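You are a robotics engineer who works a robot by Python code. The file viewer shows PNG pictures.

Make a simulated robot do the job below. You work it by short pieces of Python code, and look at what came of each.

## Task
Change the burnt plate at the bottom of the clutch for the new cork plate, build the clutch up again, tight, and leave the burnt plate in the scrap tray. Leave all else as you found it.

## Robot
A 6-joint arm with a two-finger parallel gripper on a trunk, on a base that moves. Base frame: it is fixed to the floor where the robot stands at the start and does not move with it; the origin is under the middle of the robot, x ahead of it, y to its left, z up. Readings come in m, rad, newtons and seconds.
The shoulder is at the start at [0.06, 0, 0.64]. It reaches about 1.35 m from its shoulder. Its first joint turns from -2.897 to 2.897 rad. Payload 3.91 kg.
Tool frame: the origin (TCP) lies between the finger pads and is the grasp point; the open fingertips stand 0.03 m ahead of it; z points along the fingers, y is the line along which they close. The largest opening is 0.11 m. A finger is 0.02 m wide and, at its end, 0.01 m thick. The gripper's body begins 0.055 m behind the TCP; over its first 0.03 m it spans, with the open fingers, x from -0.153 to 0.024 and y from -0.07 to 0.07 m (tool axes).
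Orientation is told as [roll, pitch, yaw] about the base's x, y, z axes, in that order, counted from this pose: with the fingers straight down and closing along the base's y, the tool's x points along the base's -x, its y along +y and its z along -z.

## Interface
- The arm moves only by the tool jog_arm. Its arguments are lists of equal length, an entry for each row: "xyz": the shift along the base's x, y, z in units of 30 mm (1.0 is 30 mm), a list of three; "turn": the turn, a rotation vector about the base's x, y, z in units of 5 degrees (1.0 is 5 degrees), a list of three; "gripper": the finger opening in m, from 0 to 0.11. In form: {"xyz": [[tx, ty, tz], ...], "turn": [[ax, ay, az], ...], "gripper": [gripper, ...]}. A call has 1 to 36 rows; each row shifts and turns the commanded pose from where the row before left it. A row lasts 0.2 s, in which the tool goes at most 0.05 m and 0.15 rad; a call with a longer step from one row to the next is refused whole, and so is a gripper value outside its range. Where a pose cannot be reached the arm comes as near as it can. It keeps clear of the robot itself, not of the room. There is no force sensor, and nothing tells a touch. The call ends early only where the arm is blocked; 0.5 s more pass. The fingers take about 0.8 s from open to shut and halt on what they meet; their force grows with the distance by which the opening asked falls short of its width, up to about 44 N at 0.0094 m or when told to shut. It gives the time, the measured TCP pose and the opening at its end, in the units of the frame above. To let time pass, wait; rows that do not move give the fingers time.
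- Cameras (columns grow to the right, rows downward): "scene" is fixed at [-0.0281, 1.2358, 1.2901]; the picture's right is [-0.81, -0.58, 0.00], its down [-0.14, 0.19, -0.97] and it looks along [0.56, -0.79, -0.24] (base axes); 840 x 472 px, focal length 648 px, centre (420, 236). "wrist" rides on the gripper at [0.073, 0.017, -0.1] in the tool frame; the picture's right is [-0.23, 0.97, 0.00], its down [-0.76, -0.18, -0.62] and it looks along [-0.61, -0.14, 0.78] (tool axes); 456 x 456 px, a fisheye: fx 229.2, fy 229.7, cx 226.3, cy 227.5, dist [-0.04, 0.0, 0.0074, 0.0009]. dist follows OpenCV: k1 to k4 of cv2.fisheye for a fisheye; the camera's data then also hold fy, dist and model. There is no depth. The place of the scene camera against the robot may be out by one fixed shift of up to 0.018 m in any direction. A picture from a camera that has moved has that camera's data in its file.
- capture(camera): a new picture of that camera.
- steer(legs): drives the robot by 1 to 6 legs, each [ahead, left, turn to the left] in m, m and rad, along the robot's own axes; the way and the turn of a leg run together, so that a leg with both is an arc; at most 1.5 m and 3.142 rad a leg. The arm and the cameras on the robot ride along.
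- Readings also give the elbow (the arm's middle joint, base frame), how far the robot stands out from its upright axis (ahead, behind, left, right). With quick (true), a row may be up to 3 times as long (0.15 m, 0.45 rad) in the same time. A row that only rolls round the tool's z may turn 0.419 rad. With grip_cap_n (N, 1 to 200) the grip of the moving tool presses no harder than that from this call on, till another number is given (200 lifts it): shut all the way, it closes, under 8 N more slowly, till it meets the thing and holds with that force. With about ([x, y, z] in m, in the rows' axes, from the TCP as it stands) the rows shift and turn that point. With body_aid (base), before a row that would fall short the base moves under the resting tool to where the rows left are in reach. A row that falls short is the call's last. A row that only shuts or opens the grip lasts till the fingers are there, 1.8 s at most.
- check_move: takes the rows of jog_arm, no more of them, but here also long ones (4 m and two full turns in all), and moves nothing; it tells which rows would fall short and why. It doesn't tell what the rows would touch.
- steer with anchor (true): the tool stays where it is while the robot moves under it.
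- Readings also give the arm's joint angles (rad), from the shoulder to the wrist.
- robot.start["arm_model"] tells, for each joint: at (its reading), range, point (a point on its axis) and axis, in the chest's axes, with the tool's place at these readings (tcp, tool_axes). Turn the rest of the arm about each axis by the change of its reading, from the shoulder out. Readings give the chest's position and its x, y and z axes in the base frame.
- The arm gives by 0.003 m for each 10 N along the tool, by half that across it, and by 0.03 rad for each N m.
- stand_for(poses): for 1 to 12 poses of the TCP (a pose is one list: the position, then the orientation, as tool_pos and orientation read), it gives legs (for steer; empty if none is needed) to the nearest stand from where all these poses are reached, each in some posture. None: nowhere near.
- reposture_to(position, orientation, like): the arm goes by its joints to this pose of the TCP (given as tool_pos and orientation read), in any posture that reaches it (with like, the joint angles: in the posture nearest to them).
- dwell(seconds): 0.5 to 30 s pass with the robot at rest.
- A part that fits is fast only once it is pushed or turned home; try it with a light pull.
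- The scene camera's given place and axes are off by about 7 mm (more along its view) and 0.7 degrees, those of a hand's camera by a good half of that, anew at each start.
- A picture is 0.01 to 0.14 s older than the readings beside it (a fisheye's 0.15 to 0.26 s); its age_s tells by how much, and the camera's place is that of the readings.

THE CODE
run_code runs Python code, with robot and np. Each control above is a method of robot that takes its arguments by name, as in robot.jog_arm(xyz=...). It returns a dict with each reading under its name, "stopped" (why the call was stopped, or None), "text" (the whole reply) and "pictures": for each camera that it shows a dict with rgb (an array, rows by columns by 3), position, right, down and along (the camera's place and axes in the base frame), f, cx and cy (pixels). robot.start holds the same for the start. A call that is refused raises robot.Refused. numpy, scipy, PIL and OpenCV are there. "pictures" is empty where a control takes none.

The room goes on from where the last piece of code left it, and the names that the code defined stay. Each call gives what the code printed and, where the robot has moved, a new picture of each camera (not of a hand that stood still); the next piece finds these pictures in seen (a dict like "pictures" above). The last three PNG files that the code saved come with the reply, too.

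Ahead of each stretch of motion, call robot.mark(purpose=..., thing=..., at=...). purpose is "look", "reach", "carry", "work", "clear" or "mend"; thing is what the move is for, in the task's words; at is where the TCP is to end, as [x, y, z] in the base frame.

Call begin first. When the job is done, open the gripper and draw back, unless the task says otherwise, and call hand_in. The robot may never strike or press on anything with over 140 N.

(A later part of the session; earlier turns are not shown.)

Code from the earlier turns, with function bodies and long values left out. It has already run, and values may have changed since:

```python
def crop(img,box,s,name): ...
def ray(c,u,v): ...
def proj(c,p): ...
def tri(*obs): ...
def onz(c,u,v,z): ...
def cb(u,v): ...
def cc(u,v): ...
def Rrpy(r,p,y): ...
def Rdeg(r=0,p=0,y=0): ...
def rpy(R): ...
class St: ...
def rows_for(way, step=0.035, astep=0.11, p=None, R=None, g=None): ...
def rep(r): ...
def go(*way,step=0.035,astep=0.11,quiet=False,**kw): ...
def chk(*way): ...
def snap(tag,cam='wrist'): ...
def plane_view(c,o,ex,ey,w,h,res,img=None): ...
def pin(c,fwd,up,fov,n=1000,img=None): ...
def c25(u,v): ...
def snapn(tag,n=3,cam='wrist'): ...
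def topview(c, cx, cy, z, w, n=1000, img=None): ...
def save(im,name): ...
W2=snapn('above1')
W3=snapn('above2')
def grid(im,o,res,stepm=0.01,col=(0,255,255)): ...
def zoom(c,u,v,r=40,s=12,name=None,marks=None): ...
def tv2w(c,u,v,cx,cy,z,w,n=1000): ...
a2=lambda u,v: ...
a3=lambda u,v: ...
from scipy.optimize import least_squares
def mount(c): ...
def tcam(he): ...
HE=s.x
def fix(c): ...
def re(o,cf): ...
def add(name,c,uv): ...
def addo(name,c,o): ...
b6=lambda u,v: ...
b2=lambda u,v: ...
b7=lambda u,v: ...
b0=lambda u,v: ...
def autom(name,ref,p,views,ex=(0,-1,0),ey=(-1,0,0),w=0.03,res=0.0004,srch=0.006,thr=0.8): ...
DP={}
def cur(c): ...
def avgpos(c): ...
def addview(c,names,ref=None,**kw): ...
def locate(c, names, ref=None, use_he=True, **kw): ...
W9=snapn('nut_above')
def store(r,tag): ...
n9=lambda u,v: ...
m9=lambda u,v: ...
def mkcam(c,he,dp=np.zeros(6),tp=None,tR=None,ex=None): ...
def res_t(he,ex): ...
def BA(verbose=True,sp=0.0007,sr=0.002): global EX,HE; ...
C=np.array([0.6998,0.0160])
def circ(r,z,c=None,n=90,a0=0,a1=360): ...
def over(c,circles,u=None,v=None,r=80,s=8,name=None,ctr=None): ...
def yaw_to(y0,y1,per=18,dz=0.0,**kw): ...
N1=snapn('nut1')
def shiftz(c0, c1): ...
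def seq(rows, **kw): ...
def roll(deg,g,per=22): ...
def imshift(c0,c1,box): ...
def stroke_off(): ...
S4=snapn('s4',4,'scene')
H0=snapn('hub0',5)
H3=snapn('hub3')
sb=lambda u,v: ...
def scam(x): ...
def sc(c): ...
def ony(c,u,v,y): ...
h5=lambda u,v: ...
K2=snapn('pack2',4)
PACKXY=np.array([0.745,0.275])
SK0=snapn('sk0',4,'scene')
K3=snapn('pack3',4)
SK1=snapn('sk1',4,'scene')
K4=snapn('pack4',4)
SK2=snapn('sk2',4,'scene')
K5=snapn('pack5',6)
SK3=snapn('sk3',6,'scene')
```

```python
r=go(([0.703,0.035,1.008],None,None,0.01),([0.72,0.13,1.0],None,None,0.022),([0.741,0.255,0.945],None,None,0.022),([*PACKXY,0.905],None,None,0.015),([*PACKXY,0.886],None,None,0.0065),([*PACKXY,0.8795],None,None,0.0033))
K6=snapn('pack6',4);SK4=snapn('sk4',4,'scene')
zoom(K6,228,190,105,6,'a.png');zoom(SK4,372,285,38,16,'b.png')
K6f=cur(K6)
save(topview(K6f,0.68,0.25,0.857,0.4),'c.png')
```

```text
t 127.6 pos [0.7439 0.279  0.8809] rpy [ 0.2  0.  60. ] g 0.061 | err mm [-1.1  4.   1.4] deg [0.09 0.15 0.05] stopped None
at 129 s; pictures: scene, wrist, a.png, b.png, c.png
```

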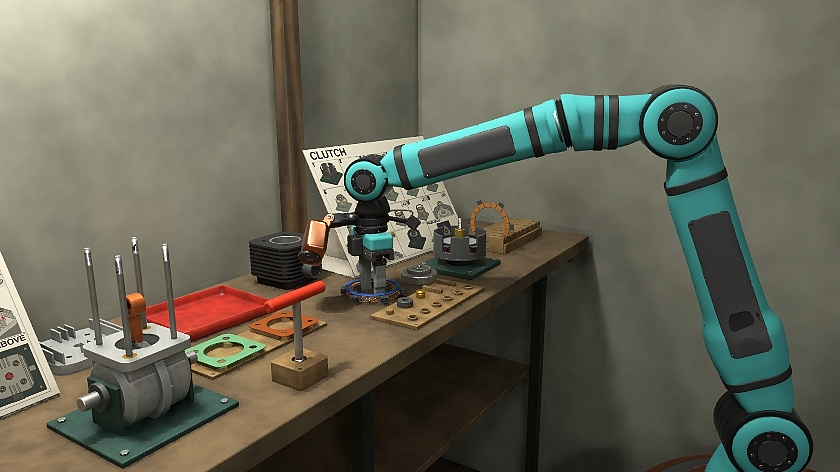

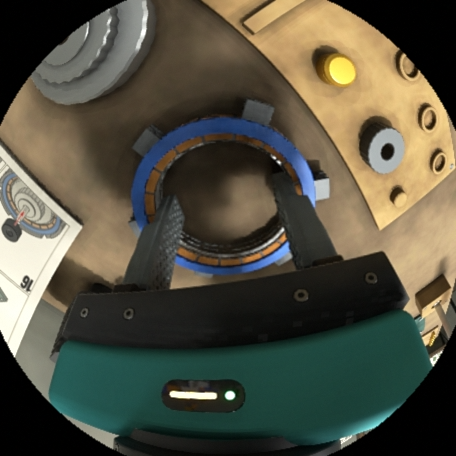

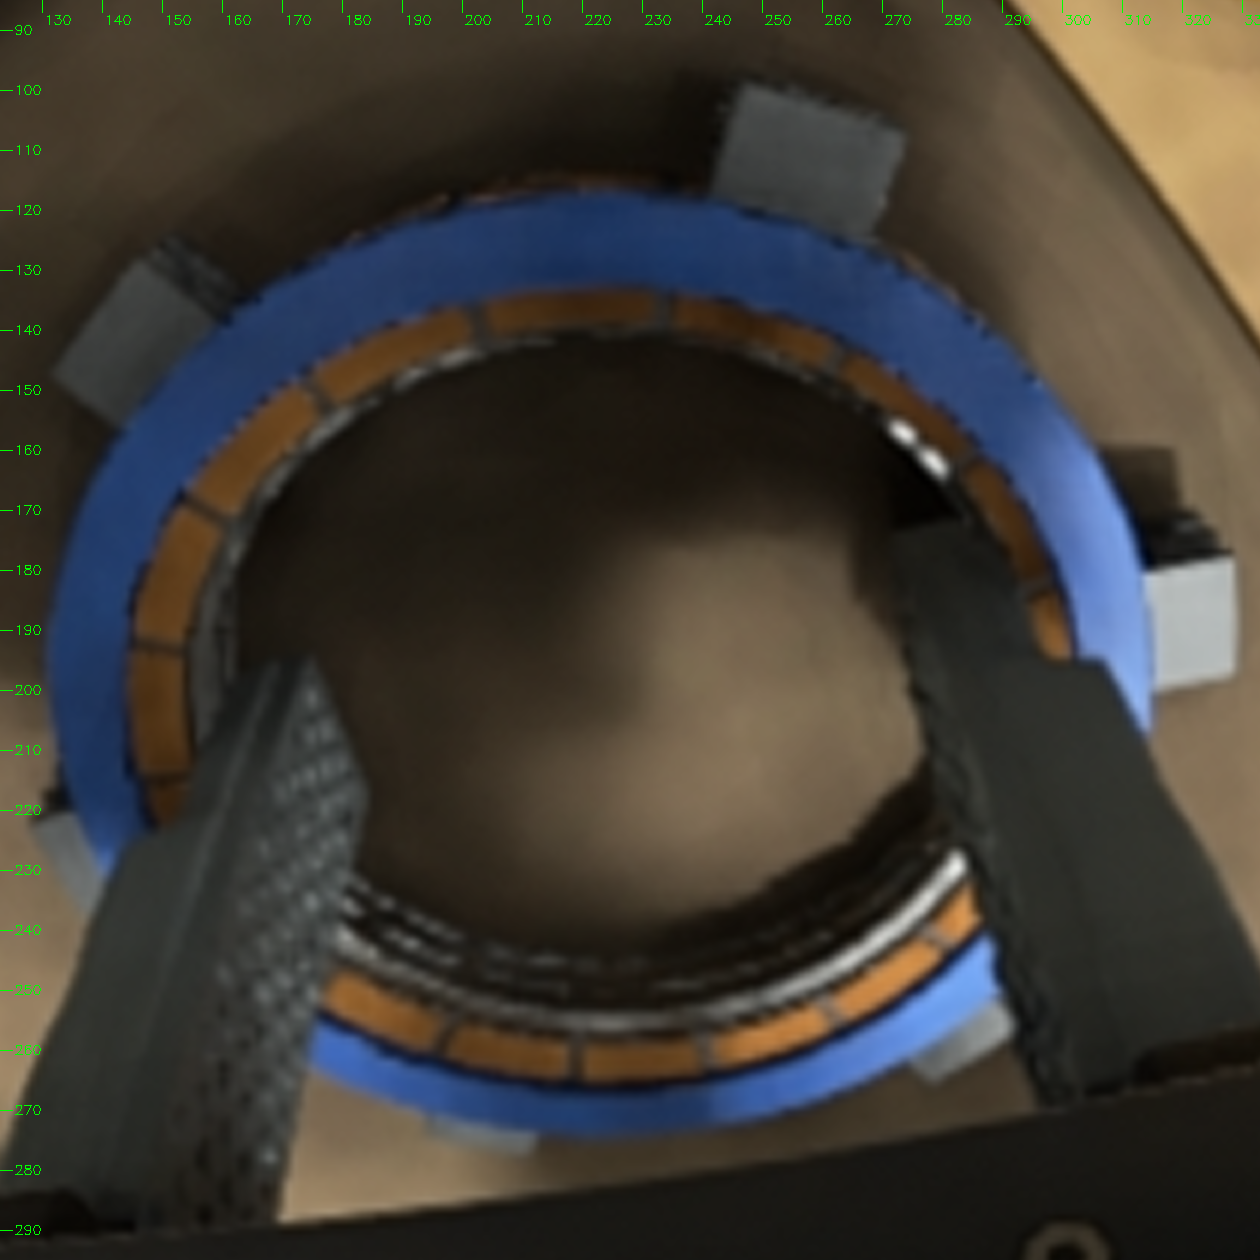

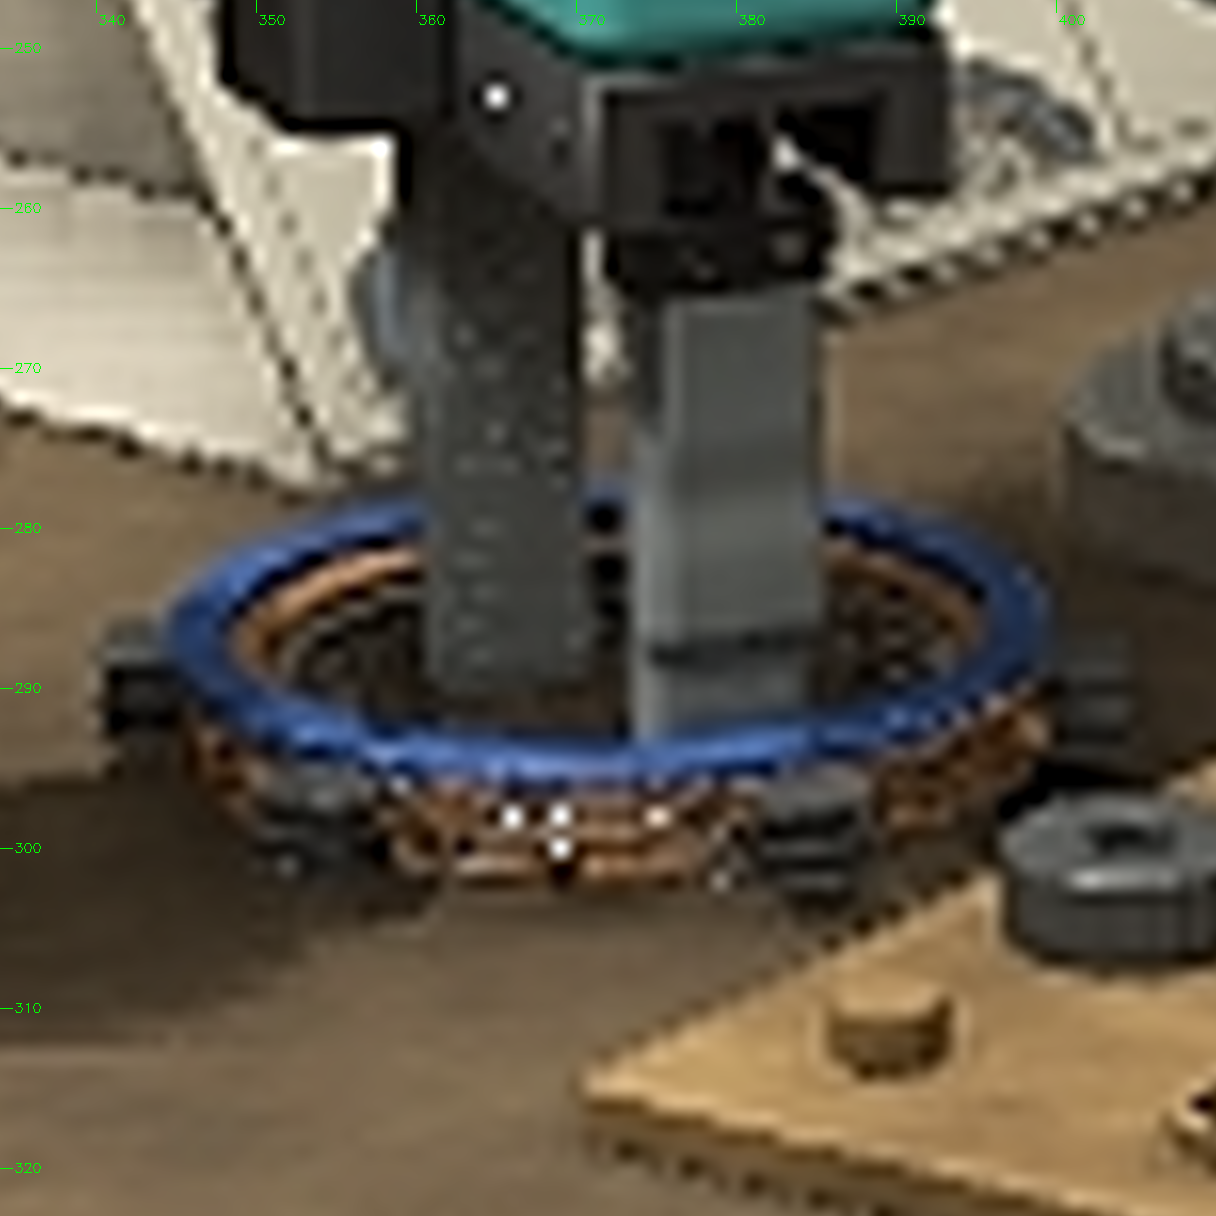

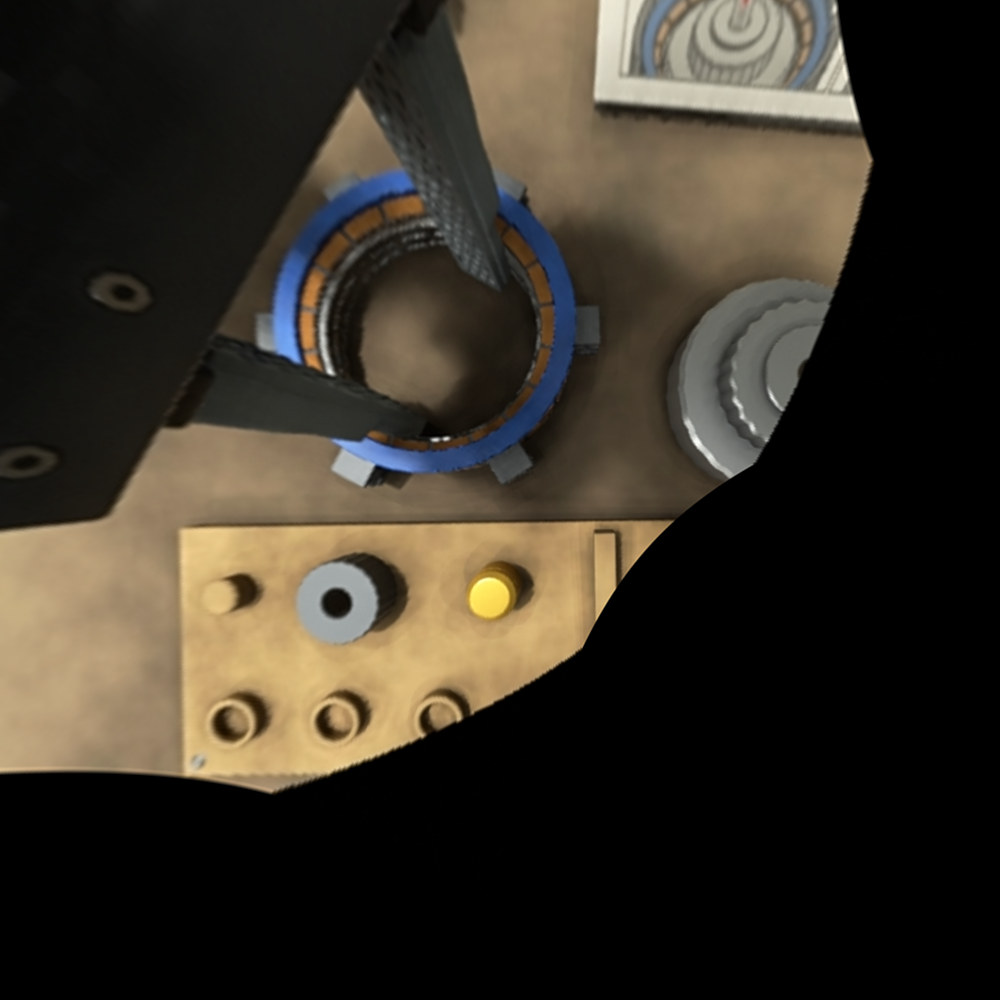

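```python
def rel(c0,c1,z,pts,w=0.024):
    # shift of the tool between two pictures, from patches lying at heights z
    ob=[]
    for p,zz in zip(pts,z):
        P3=np.array([*p,zz]);o=autom('x',c0,P3,[c1],w=w,res=0.0003,srch=0.006,thr=0.85)
        if len(o)>1: ob.append((P3,o[1][1]))
    Pp=np.array([o[0] for o in ob]);U=np.array([o[1] for o in ob])
    s=least_squares(lambda d: np.concatenate([((proj(mkcam(c1,HE,d),Pp)-U)/0.15).ravel(),d[:3]/0.005,d[3:]/0.003]),np.zeros(6),x_scale=0.001)
    print('n',len(ob),'moved mm',((c1['tp']+s.x[:3]-c0['tp']-DP.get(c0['tag'],np.zeros(6))[:3])*1000).round(2),'rot',(s.x[3:]*1000).round(1),'cmd',((c1['tp']-c0['tp'])*1000).round(2))
    return s.x
r=go(([*PACKXY,0.877],None,None,0.0013))
K7=snapn('pack7',4)
LP=[(0.644,0.355),(0.594,0.355),(0.595,0.314),(0.645,0.305),(0.645,0.2525),(0.665,0.21),(0.84,0.21),(0.668,0.375),(0.722,0.17)]
LZ=[0.86,0.859,0.859,0.868,0.87,0.864,0.855,0.8565,0.875]
rel(K6,K7,LZ,LP)
```

```text
t 132.1 pos [0.7438 0.279  0.8806] rpy [ 0.   0.  60.1] g 0.061 | err mm [-1.2  4.   3.6] deg [0.  0.  0.1] stopped None
n 9 moved mm [-0.06 -0.06 -0.24] rot [ 0.4 -3.  -0.4] cmd [ 0.   0.  -2.5]
at 133 s; pictures: scene, wrist
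```

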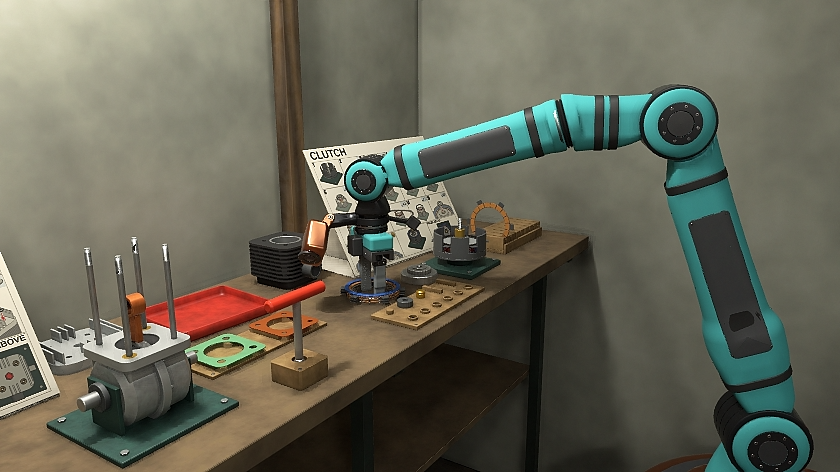

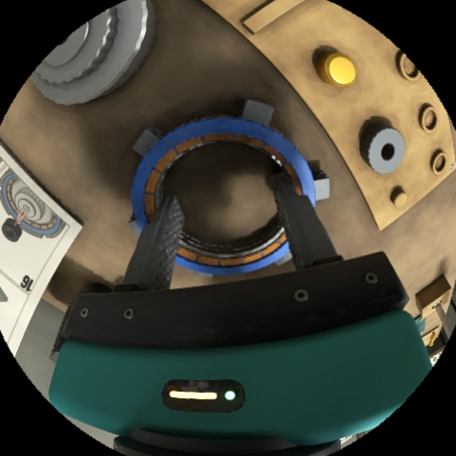

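```python
PACK_REST=np.array([*PACKXY,0.8795])
robot.mark(purpose='clear',thing='plate pack with the blue ring',at=[*PACKXY,0.92])
go(([*PACKXY,0.8795],None,0.072),(None,None,0.048),quiet=True)
K8=snapn('pack8',4)
save(np.hstack([zoom(K6,228,190,120,3),zoom(K8,228,190,120,3)]),'a.png')
robot.mark(purpose='reach',thing='burnt plate',at=[*C,0.938])
r=go(([*PACKXY,0.915],None,0.048,0.018),([0.735,0.22,0.965],None,None),([0.71,0.08,1.005],None,None),([*C,1.0],None,None,0.025),([*C,0.975],None,None,0.0125))
B0=snapn('burnt0',4)
r=go(([*C,0.95],None,None,0.0125),([*C,0.937],None,None,0.0045))
B1=snapn('burnt1',4)
CS=[circ(0.056,0.931),circ(0.060,0.931),circ(0.0425,0.912),circ(0.011,0.938,n=20)]
over(B0,CS,name='b.png',r=90,s=7);over(B1,CS,228,200,name='c.png',r=105,s=6)
```

```text
t 138.8 pos [0.7015 0.0184 0.9759] rpy [ 0.1  0.1 60.1] g 0.0476 | err mm [1.7 2.4 0.9] deg [-0.07  0.11  0.1 ] stopped None
t 140.0 pos [0.6996 0.0186 0.9415] rpy [-0.1  0.1 60.1] g 0.0476 | err mm [-0.2  2.6  4.5] deg [-0.13  0.01  0.1 ] stopped None
at 140 s; pictures: scene, wrist, a.png, b.png, c.png
```

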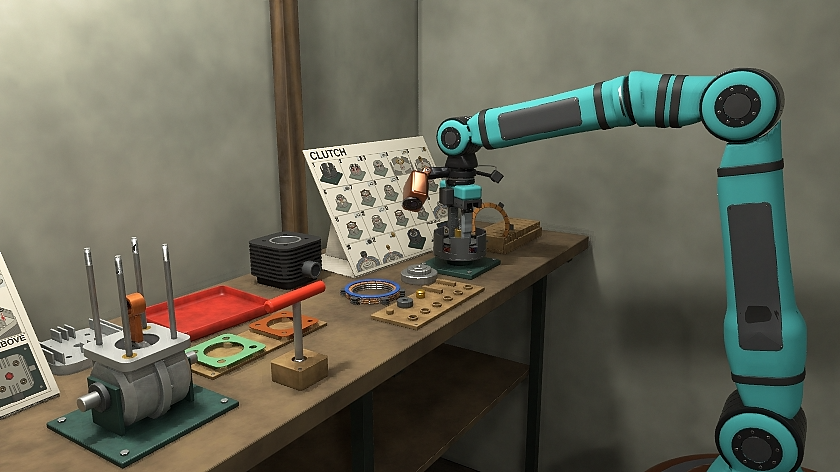

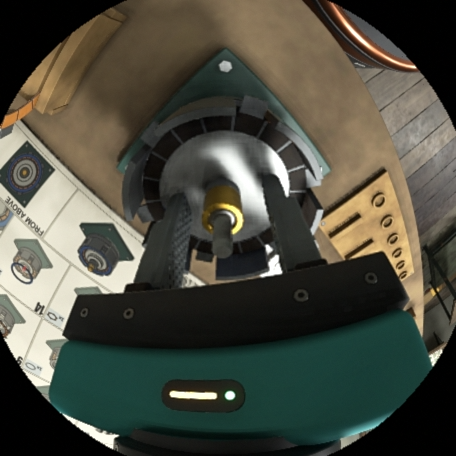

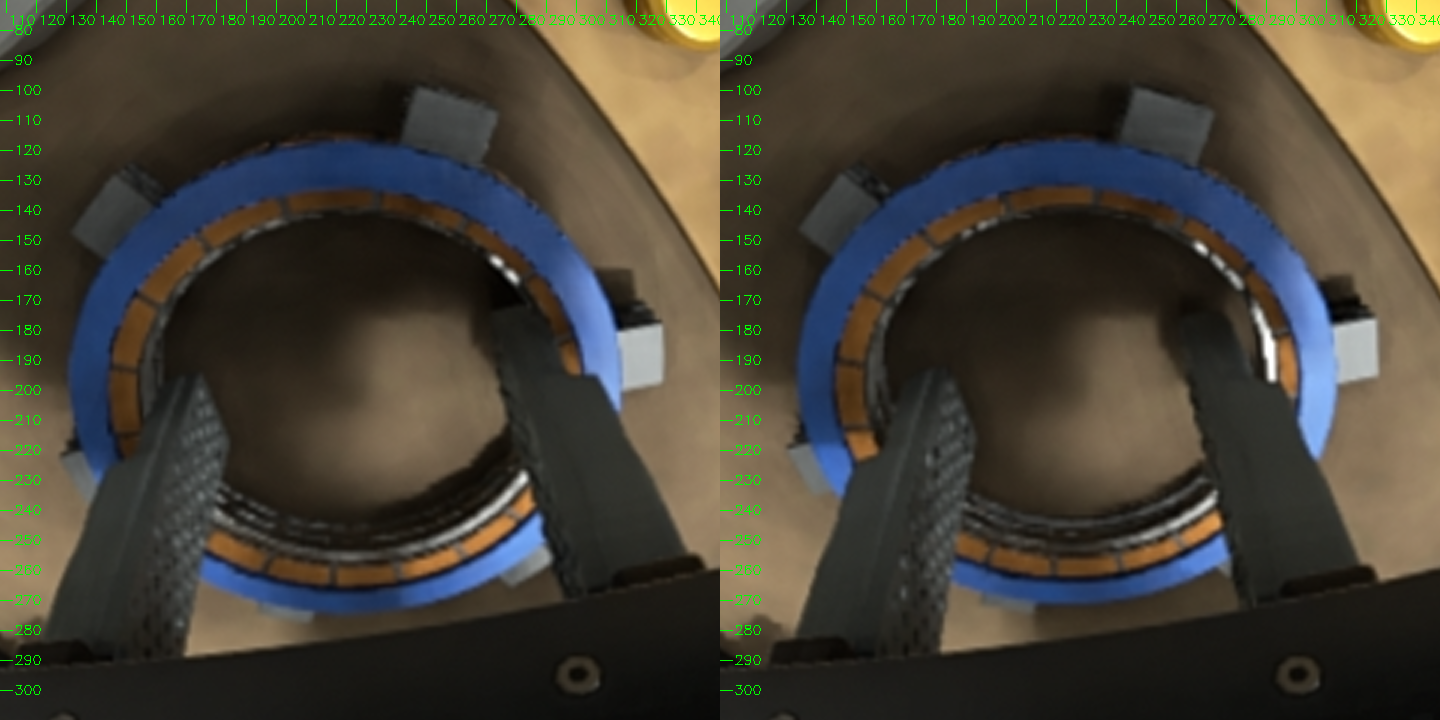

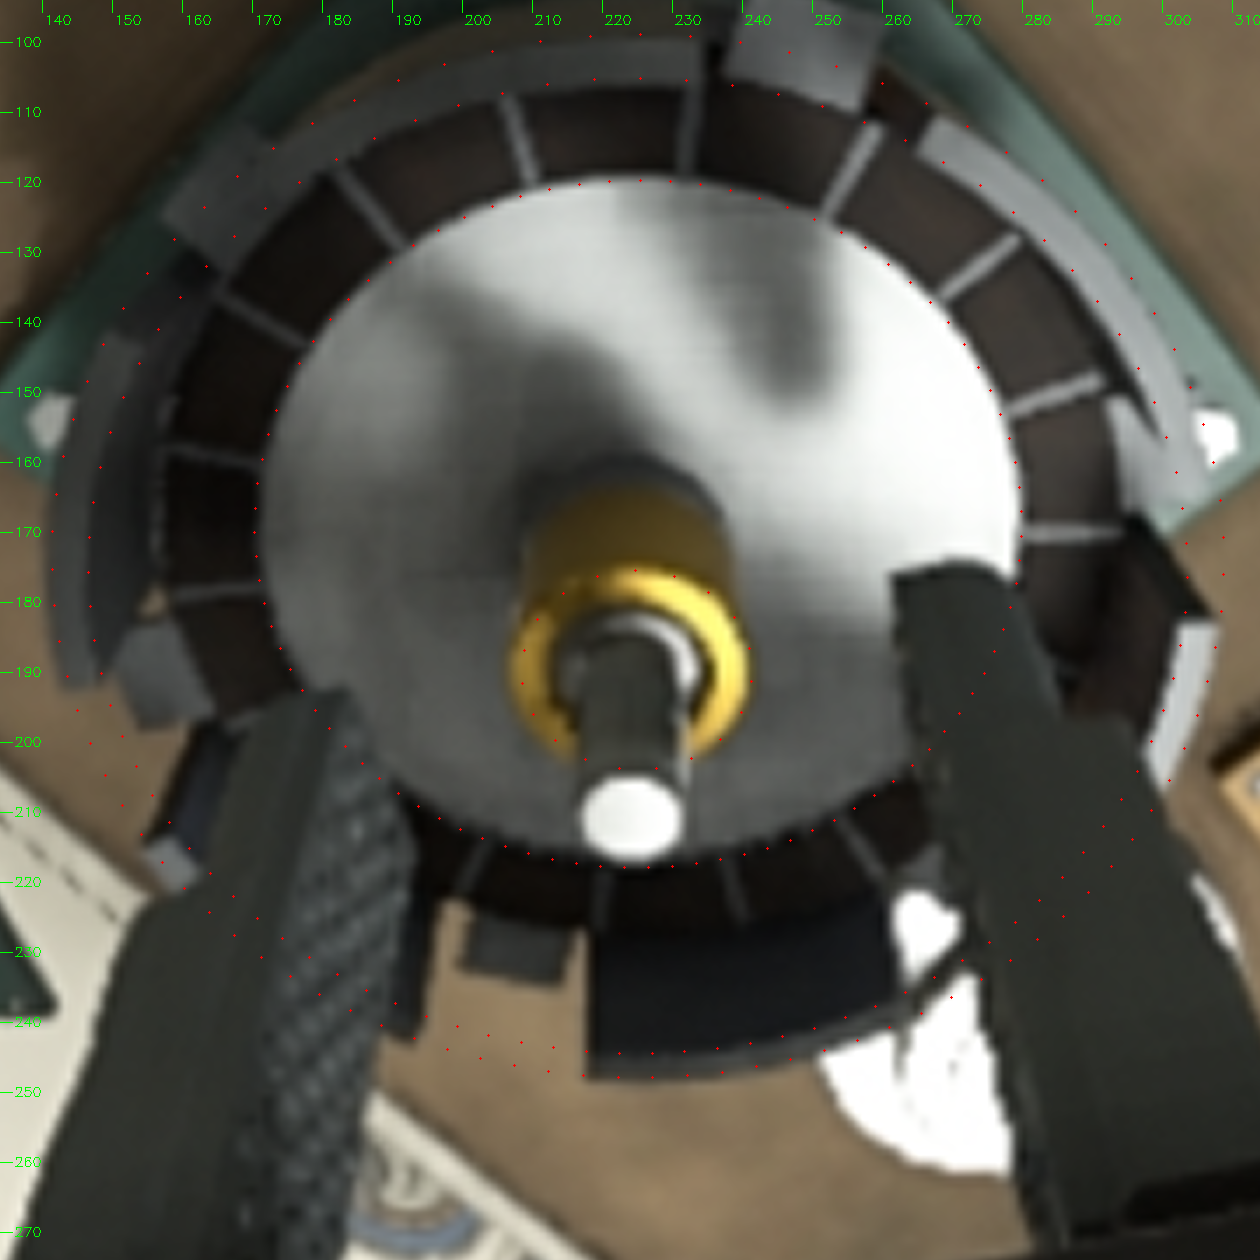

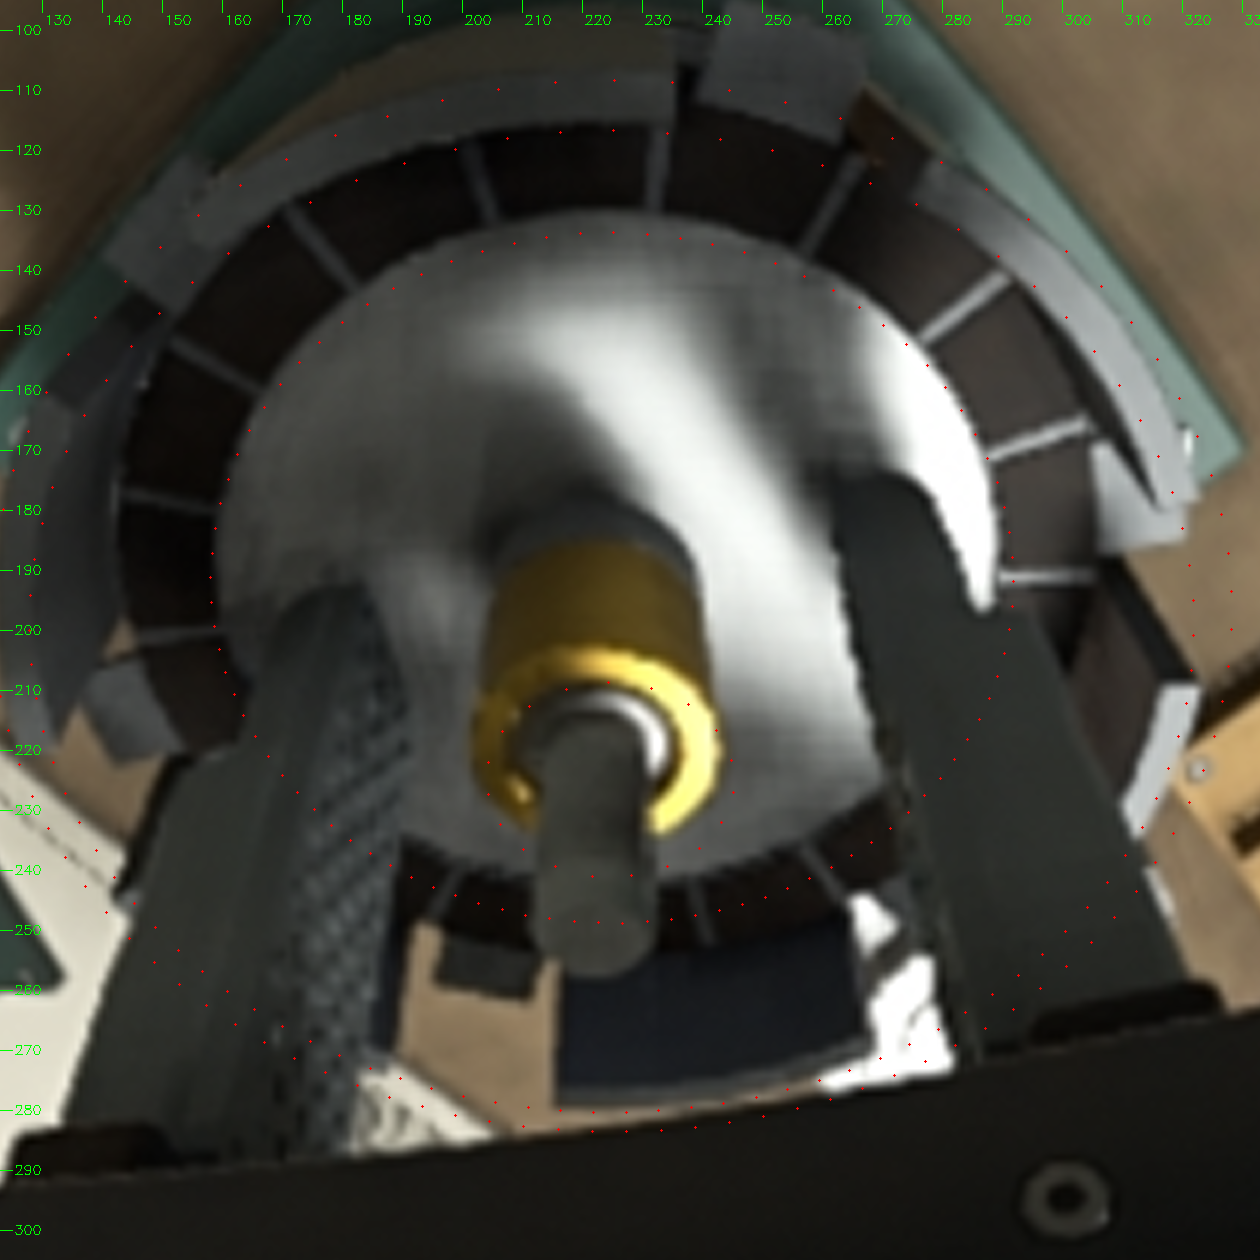

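```python
r=go(([*C,0.9398],None,0.05),(None,None,0.078))
TRAY=np.array([0.903,0.545])
robot.mark(purpose='carry',thing='burnt plate',at=[*TRAY,0.885])
r=go(([*C,0.95],None,None,0.0035),([*C,0.968],None,None,0.009),([*C,1.005],None,None,0.0125))
B2=snapn('burnt2',4);SB=snapn('sb',4,'scene')
zoom(B2,228,190,105,6,'a.png');zoom(SB,460,228,38,16,'b.png')
```

```text
t 145.3 pos [0.6998 0.0187 0.9415] rpy [-0.2  0.1 60.1] g 0.0666 | err mm [0.  2.7 1.7] deg [-0.19 -0.09  0.1 ] stopped None
t 147.5 pos [0.6994 0.0204 1.0062] rpy [-0.1  0.1 60.1] g 0.0666 | err mm [-0.4  4.4  1.2] deg [-0.13  0.01  0.1 ] stopped None
at 149 s; pictures: scene, wrist, a.png, b.png
```

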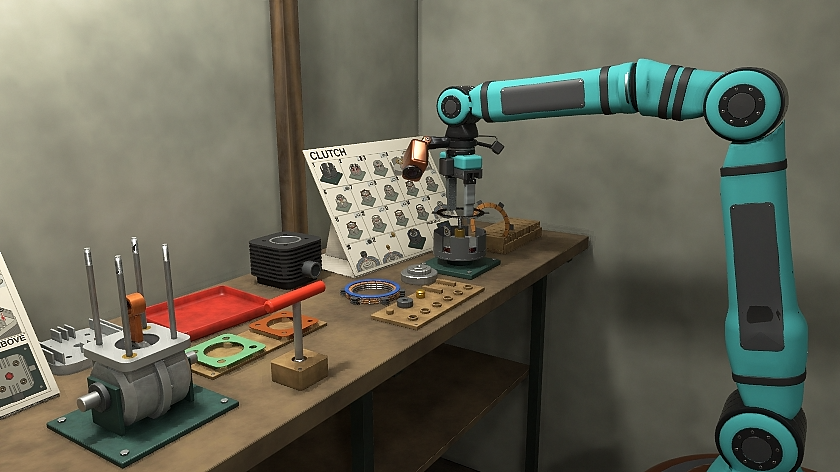

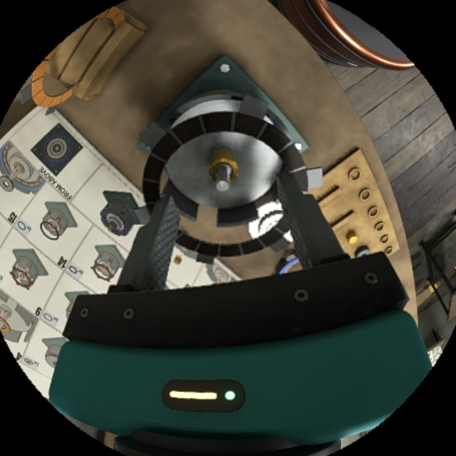

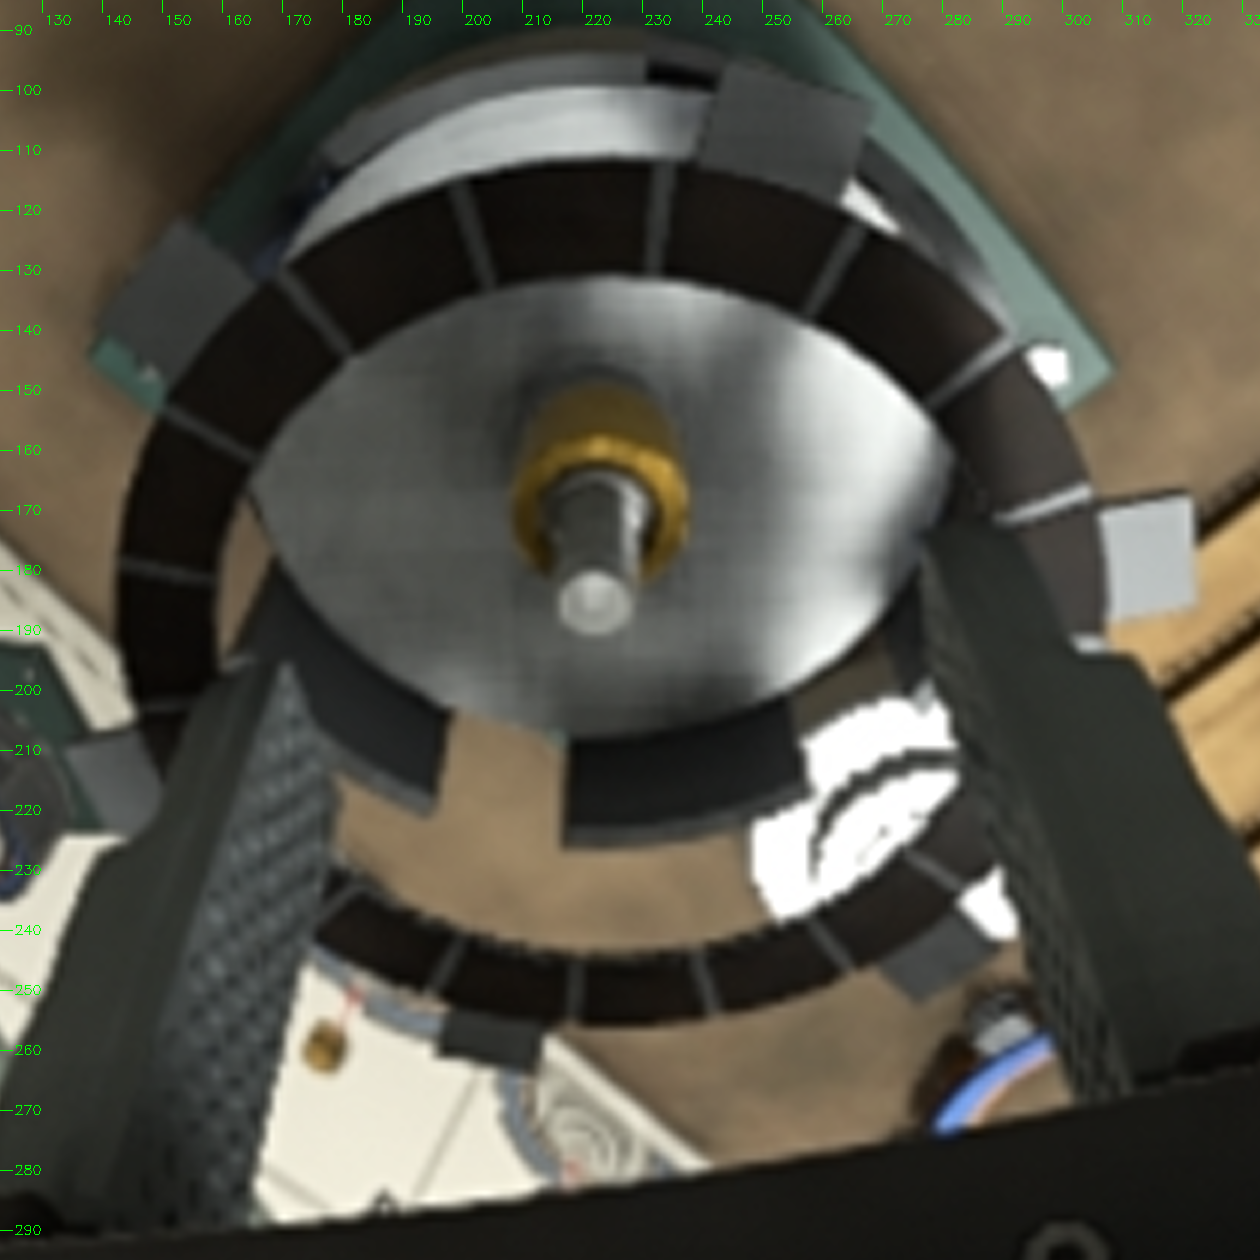

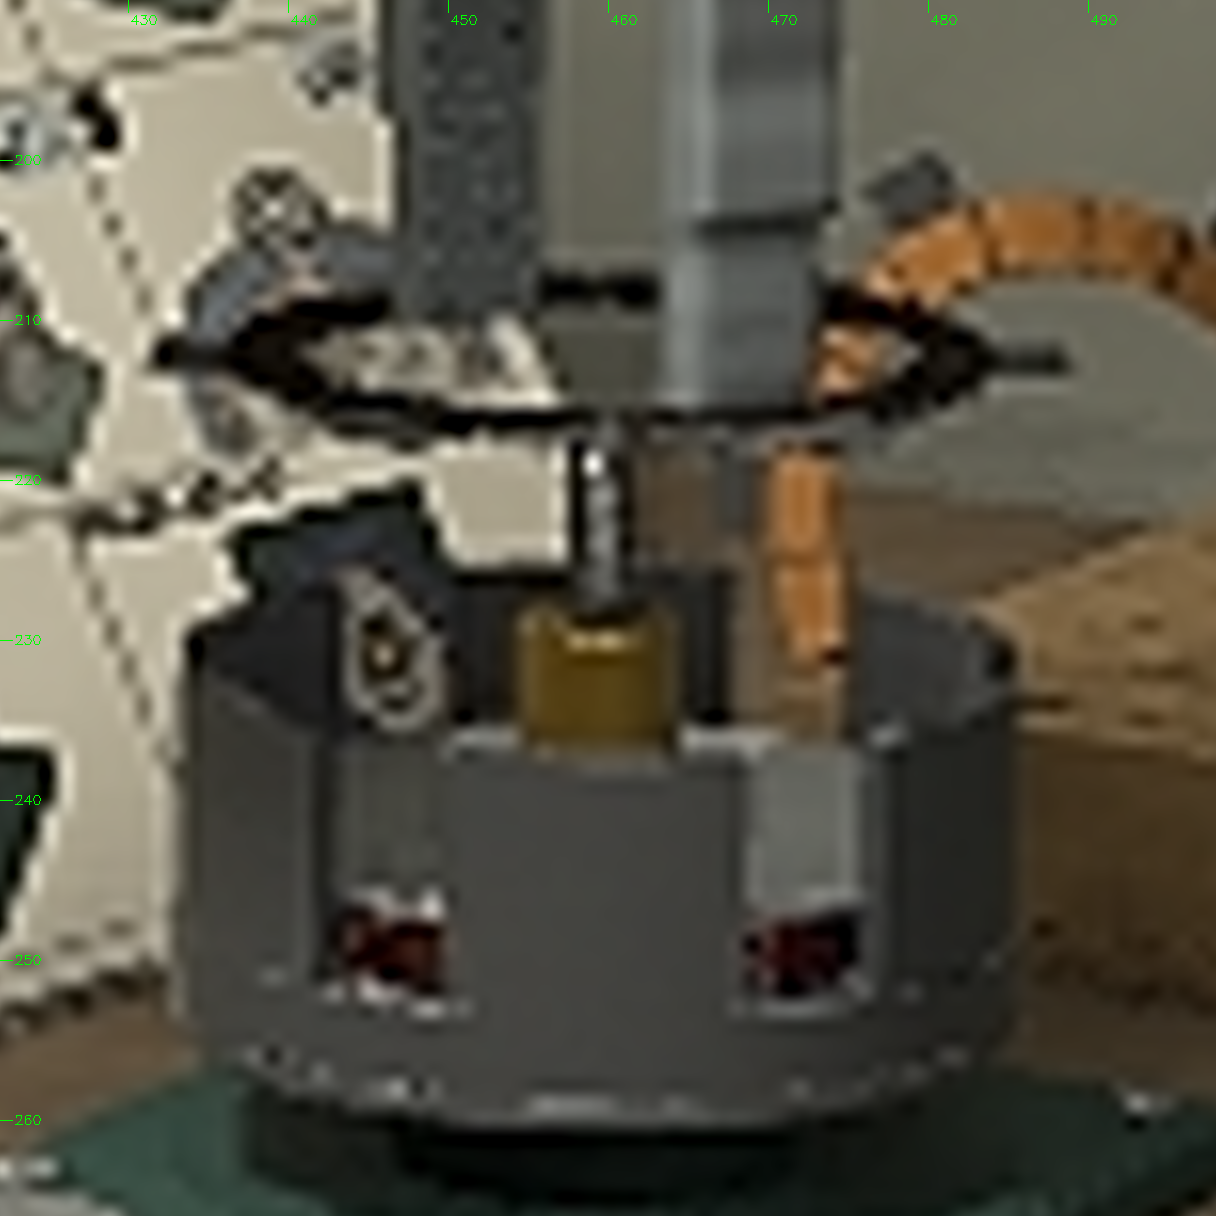

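```python
chk(([0.72,0.15,1.02],Rdeg(0,0,72),None),([0.79,0.41,1.02],Rdeg(0,0,97),None),([0.885,0.53,0.975],Rdeg(0,0,110),None),([*TRAY,0.885],Rdeg(0,0,110),None))
r=go(([0.704,0.045,1.012],Rdeg(0,0,62),None,0.016),([0.72,0.15,1.02],Rdeg(0,0,72),None),([0.79,0.41,1.02],Rdeg(0,0,97),None),([0.875,0.52,0.995],Rdeg(0,0,108),None),([0.895,0.54,0.965],Rdeg(0,0,110),None,0.018))
T0=snapn('tray0',3)
save(topview(cur(T0),0.88,0.56,0.868,0.5),'a.png')
```

```text
every row is in reach
t 157.2 pos [0.8952 0.5424 0.9667] rpy [  0.3   0.2 110. ] g 0.0666 | err mm [0.2 2.4 1.7] deg [-0.31  0.19 -0.05] stopped None
at 158 s; pictures: scene, wrist, a.png
```

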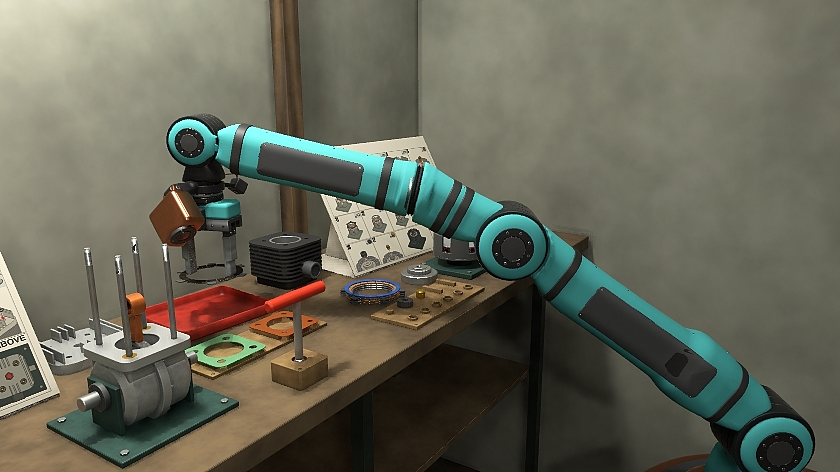

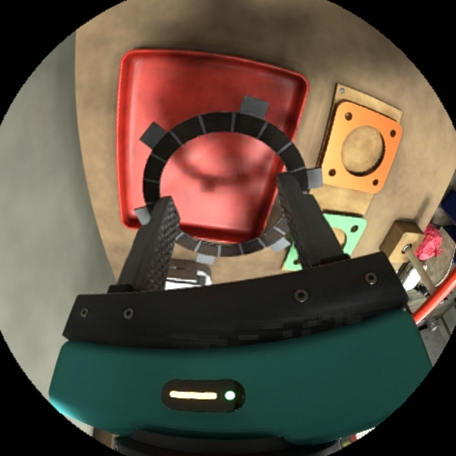

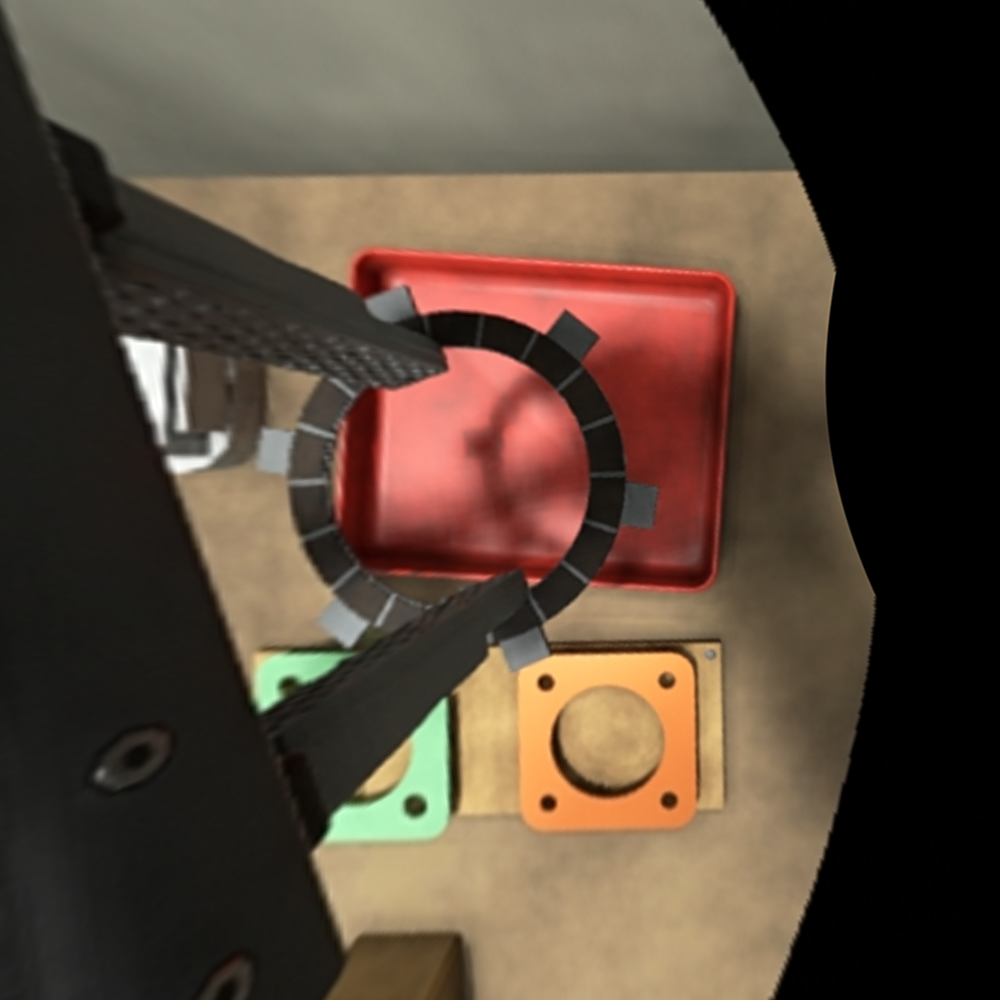

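```python
TRAY=np.array([0.919,0.541])
robot.mark(purpose='carry',thing='burnt plate',at=[*TRAY,0.884])
r=go(([0.916,0.541,0.925],None,None,0.016),([*TRAY,0.895],None,None,0.015),([*TRAY,0.8835],None,None,0.0045))
print(r['elbow'])
T1=snapn('tray1',3)
robot.mark(purpose='clear',thing='burnt plate',at=[*TRAY,0.93])
r=go((None,None,0.05))
T2=snapn('tray2',3)
save(np.hstack([zoom(T1,228,190,120,3),zoom(T2,228,190,120,3)]),'a.png')
```

```text
t 160.4 pos [0.9198 0.5414 0.8845] rpy [  0.3   0.2 110.1] g 0.0666 | err mm [0.8 0.4 1. ] deg [-0.31  0.19  0.06] stopped None
[0.4564, 0.2514, 1.001]
t 161.7 pos [0.9201 0.5419 0.8843] rpy [  0.3   0.2 110.1] g 0.0502 | err mm [1.1 0.9 0.8] deg [-0.31  0.19  0.06] stopped None
at 162 s; pictures: scene, wrist, a.png
```

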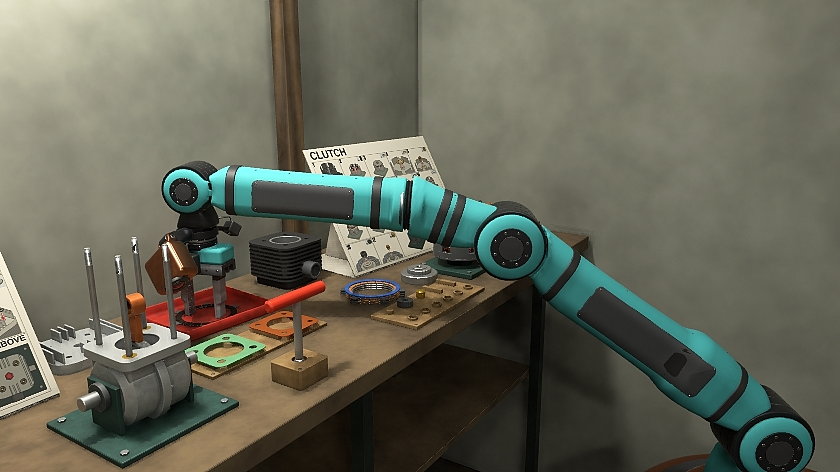

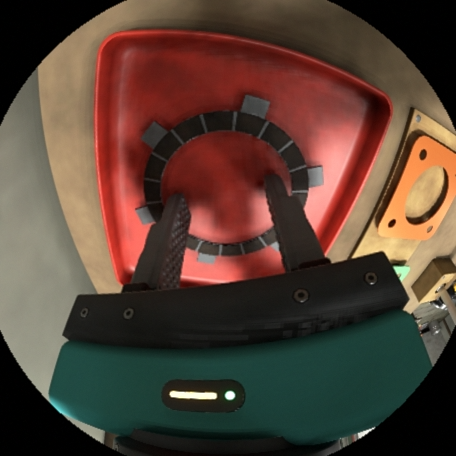

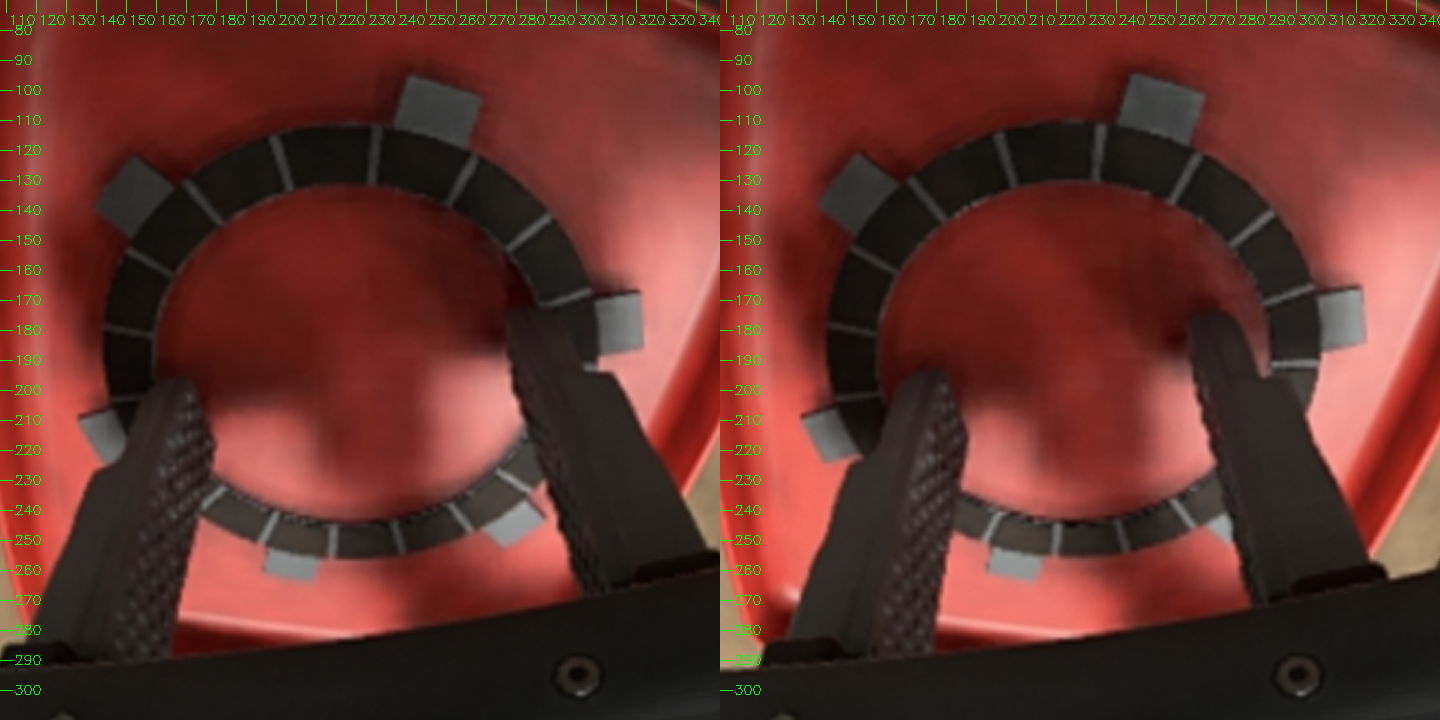

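```python
def sideview(c,y,cx=0.70,cz=0.92,w=0.18,n=720):
    # seen from +y: right = -x, down = -z
    return plane_view(c,[cx+w/2,y,cz+w/2],[-1,0,0],[0,0,-1],w,w,w/n)
vs=[W3,W9,H0,H3,W2,N1]
for c in (H0,H3,N1):
    d=locate(c,['boltNL','boltNR','screw','ring1','ring2'],W3)
    if d is not None: DP[c['tag']]=d
ims=[sideview(cur(c),-0.135) for c in vs]
save(np.vstack([np.hstack(ims[:2]),np.hstack(ims[2:4])]),'a.png')
save(np.hstack([ims[4],sideview(sc(S4),-0.135)]),'b.png')
```

```text
located 5 [0.6982 0.0162 0.9855] [-0.5 -0.1  4.1] rms 0.69
located 4 [0.6982 0.0167 0.9668] [-0.3 -0.   3.7] rms 0.71
located 4 [0.7005 0.0163 0.9724] [ 0.4 -0.3 -4.4] rms 0.83
at 162 s; pictures: a.png, b.png
```

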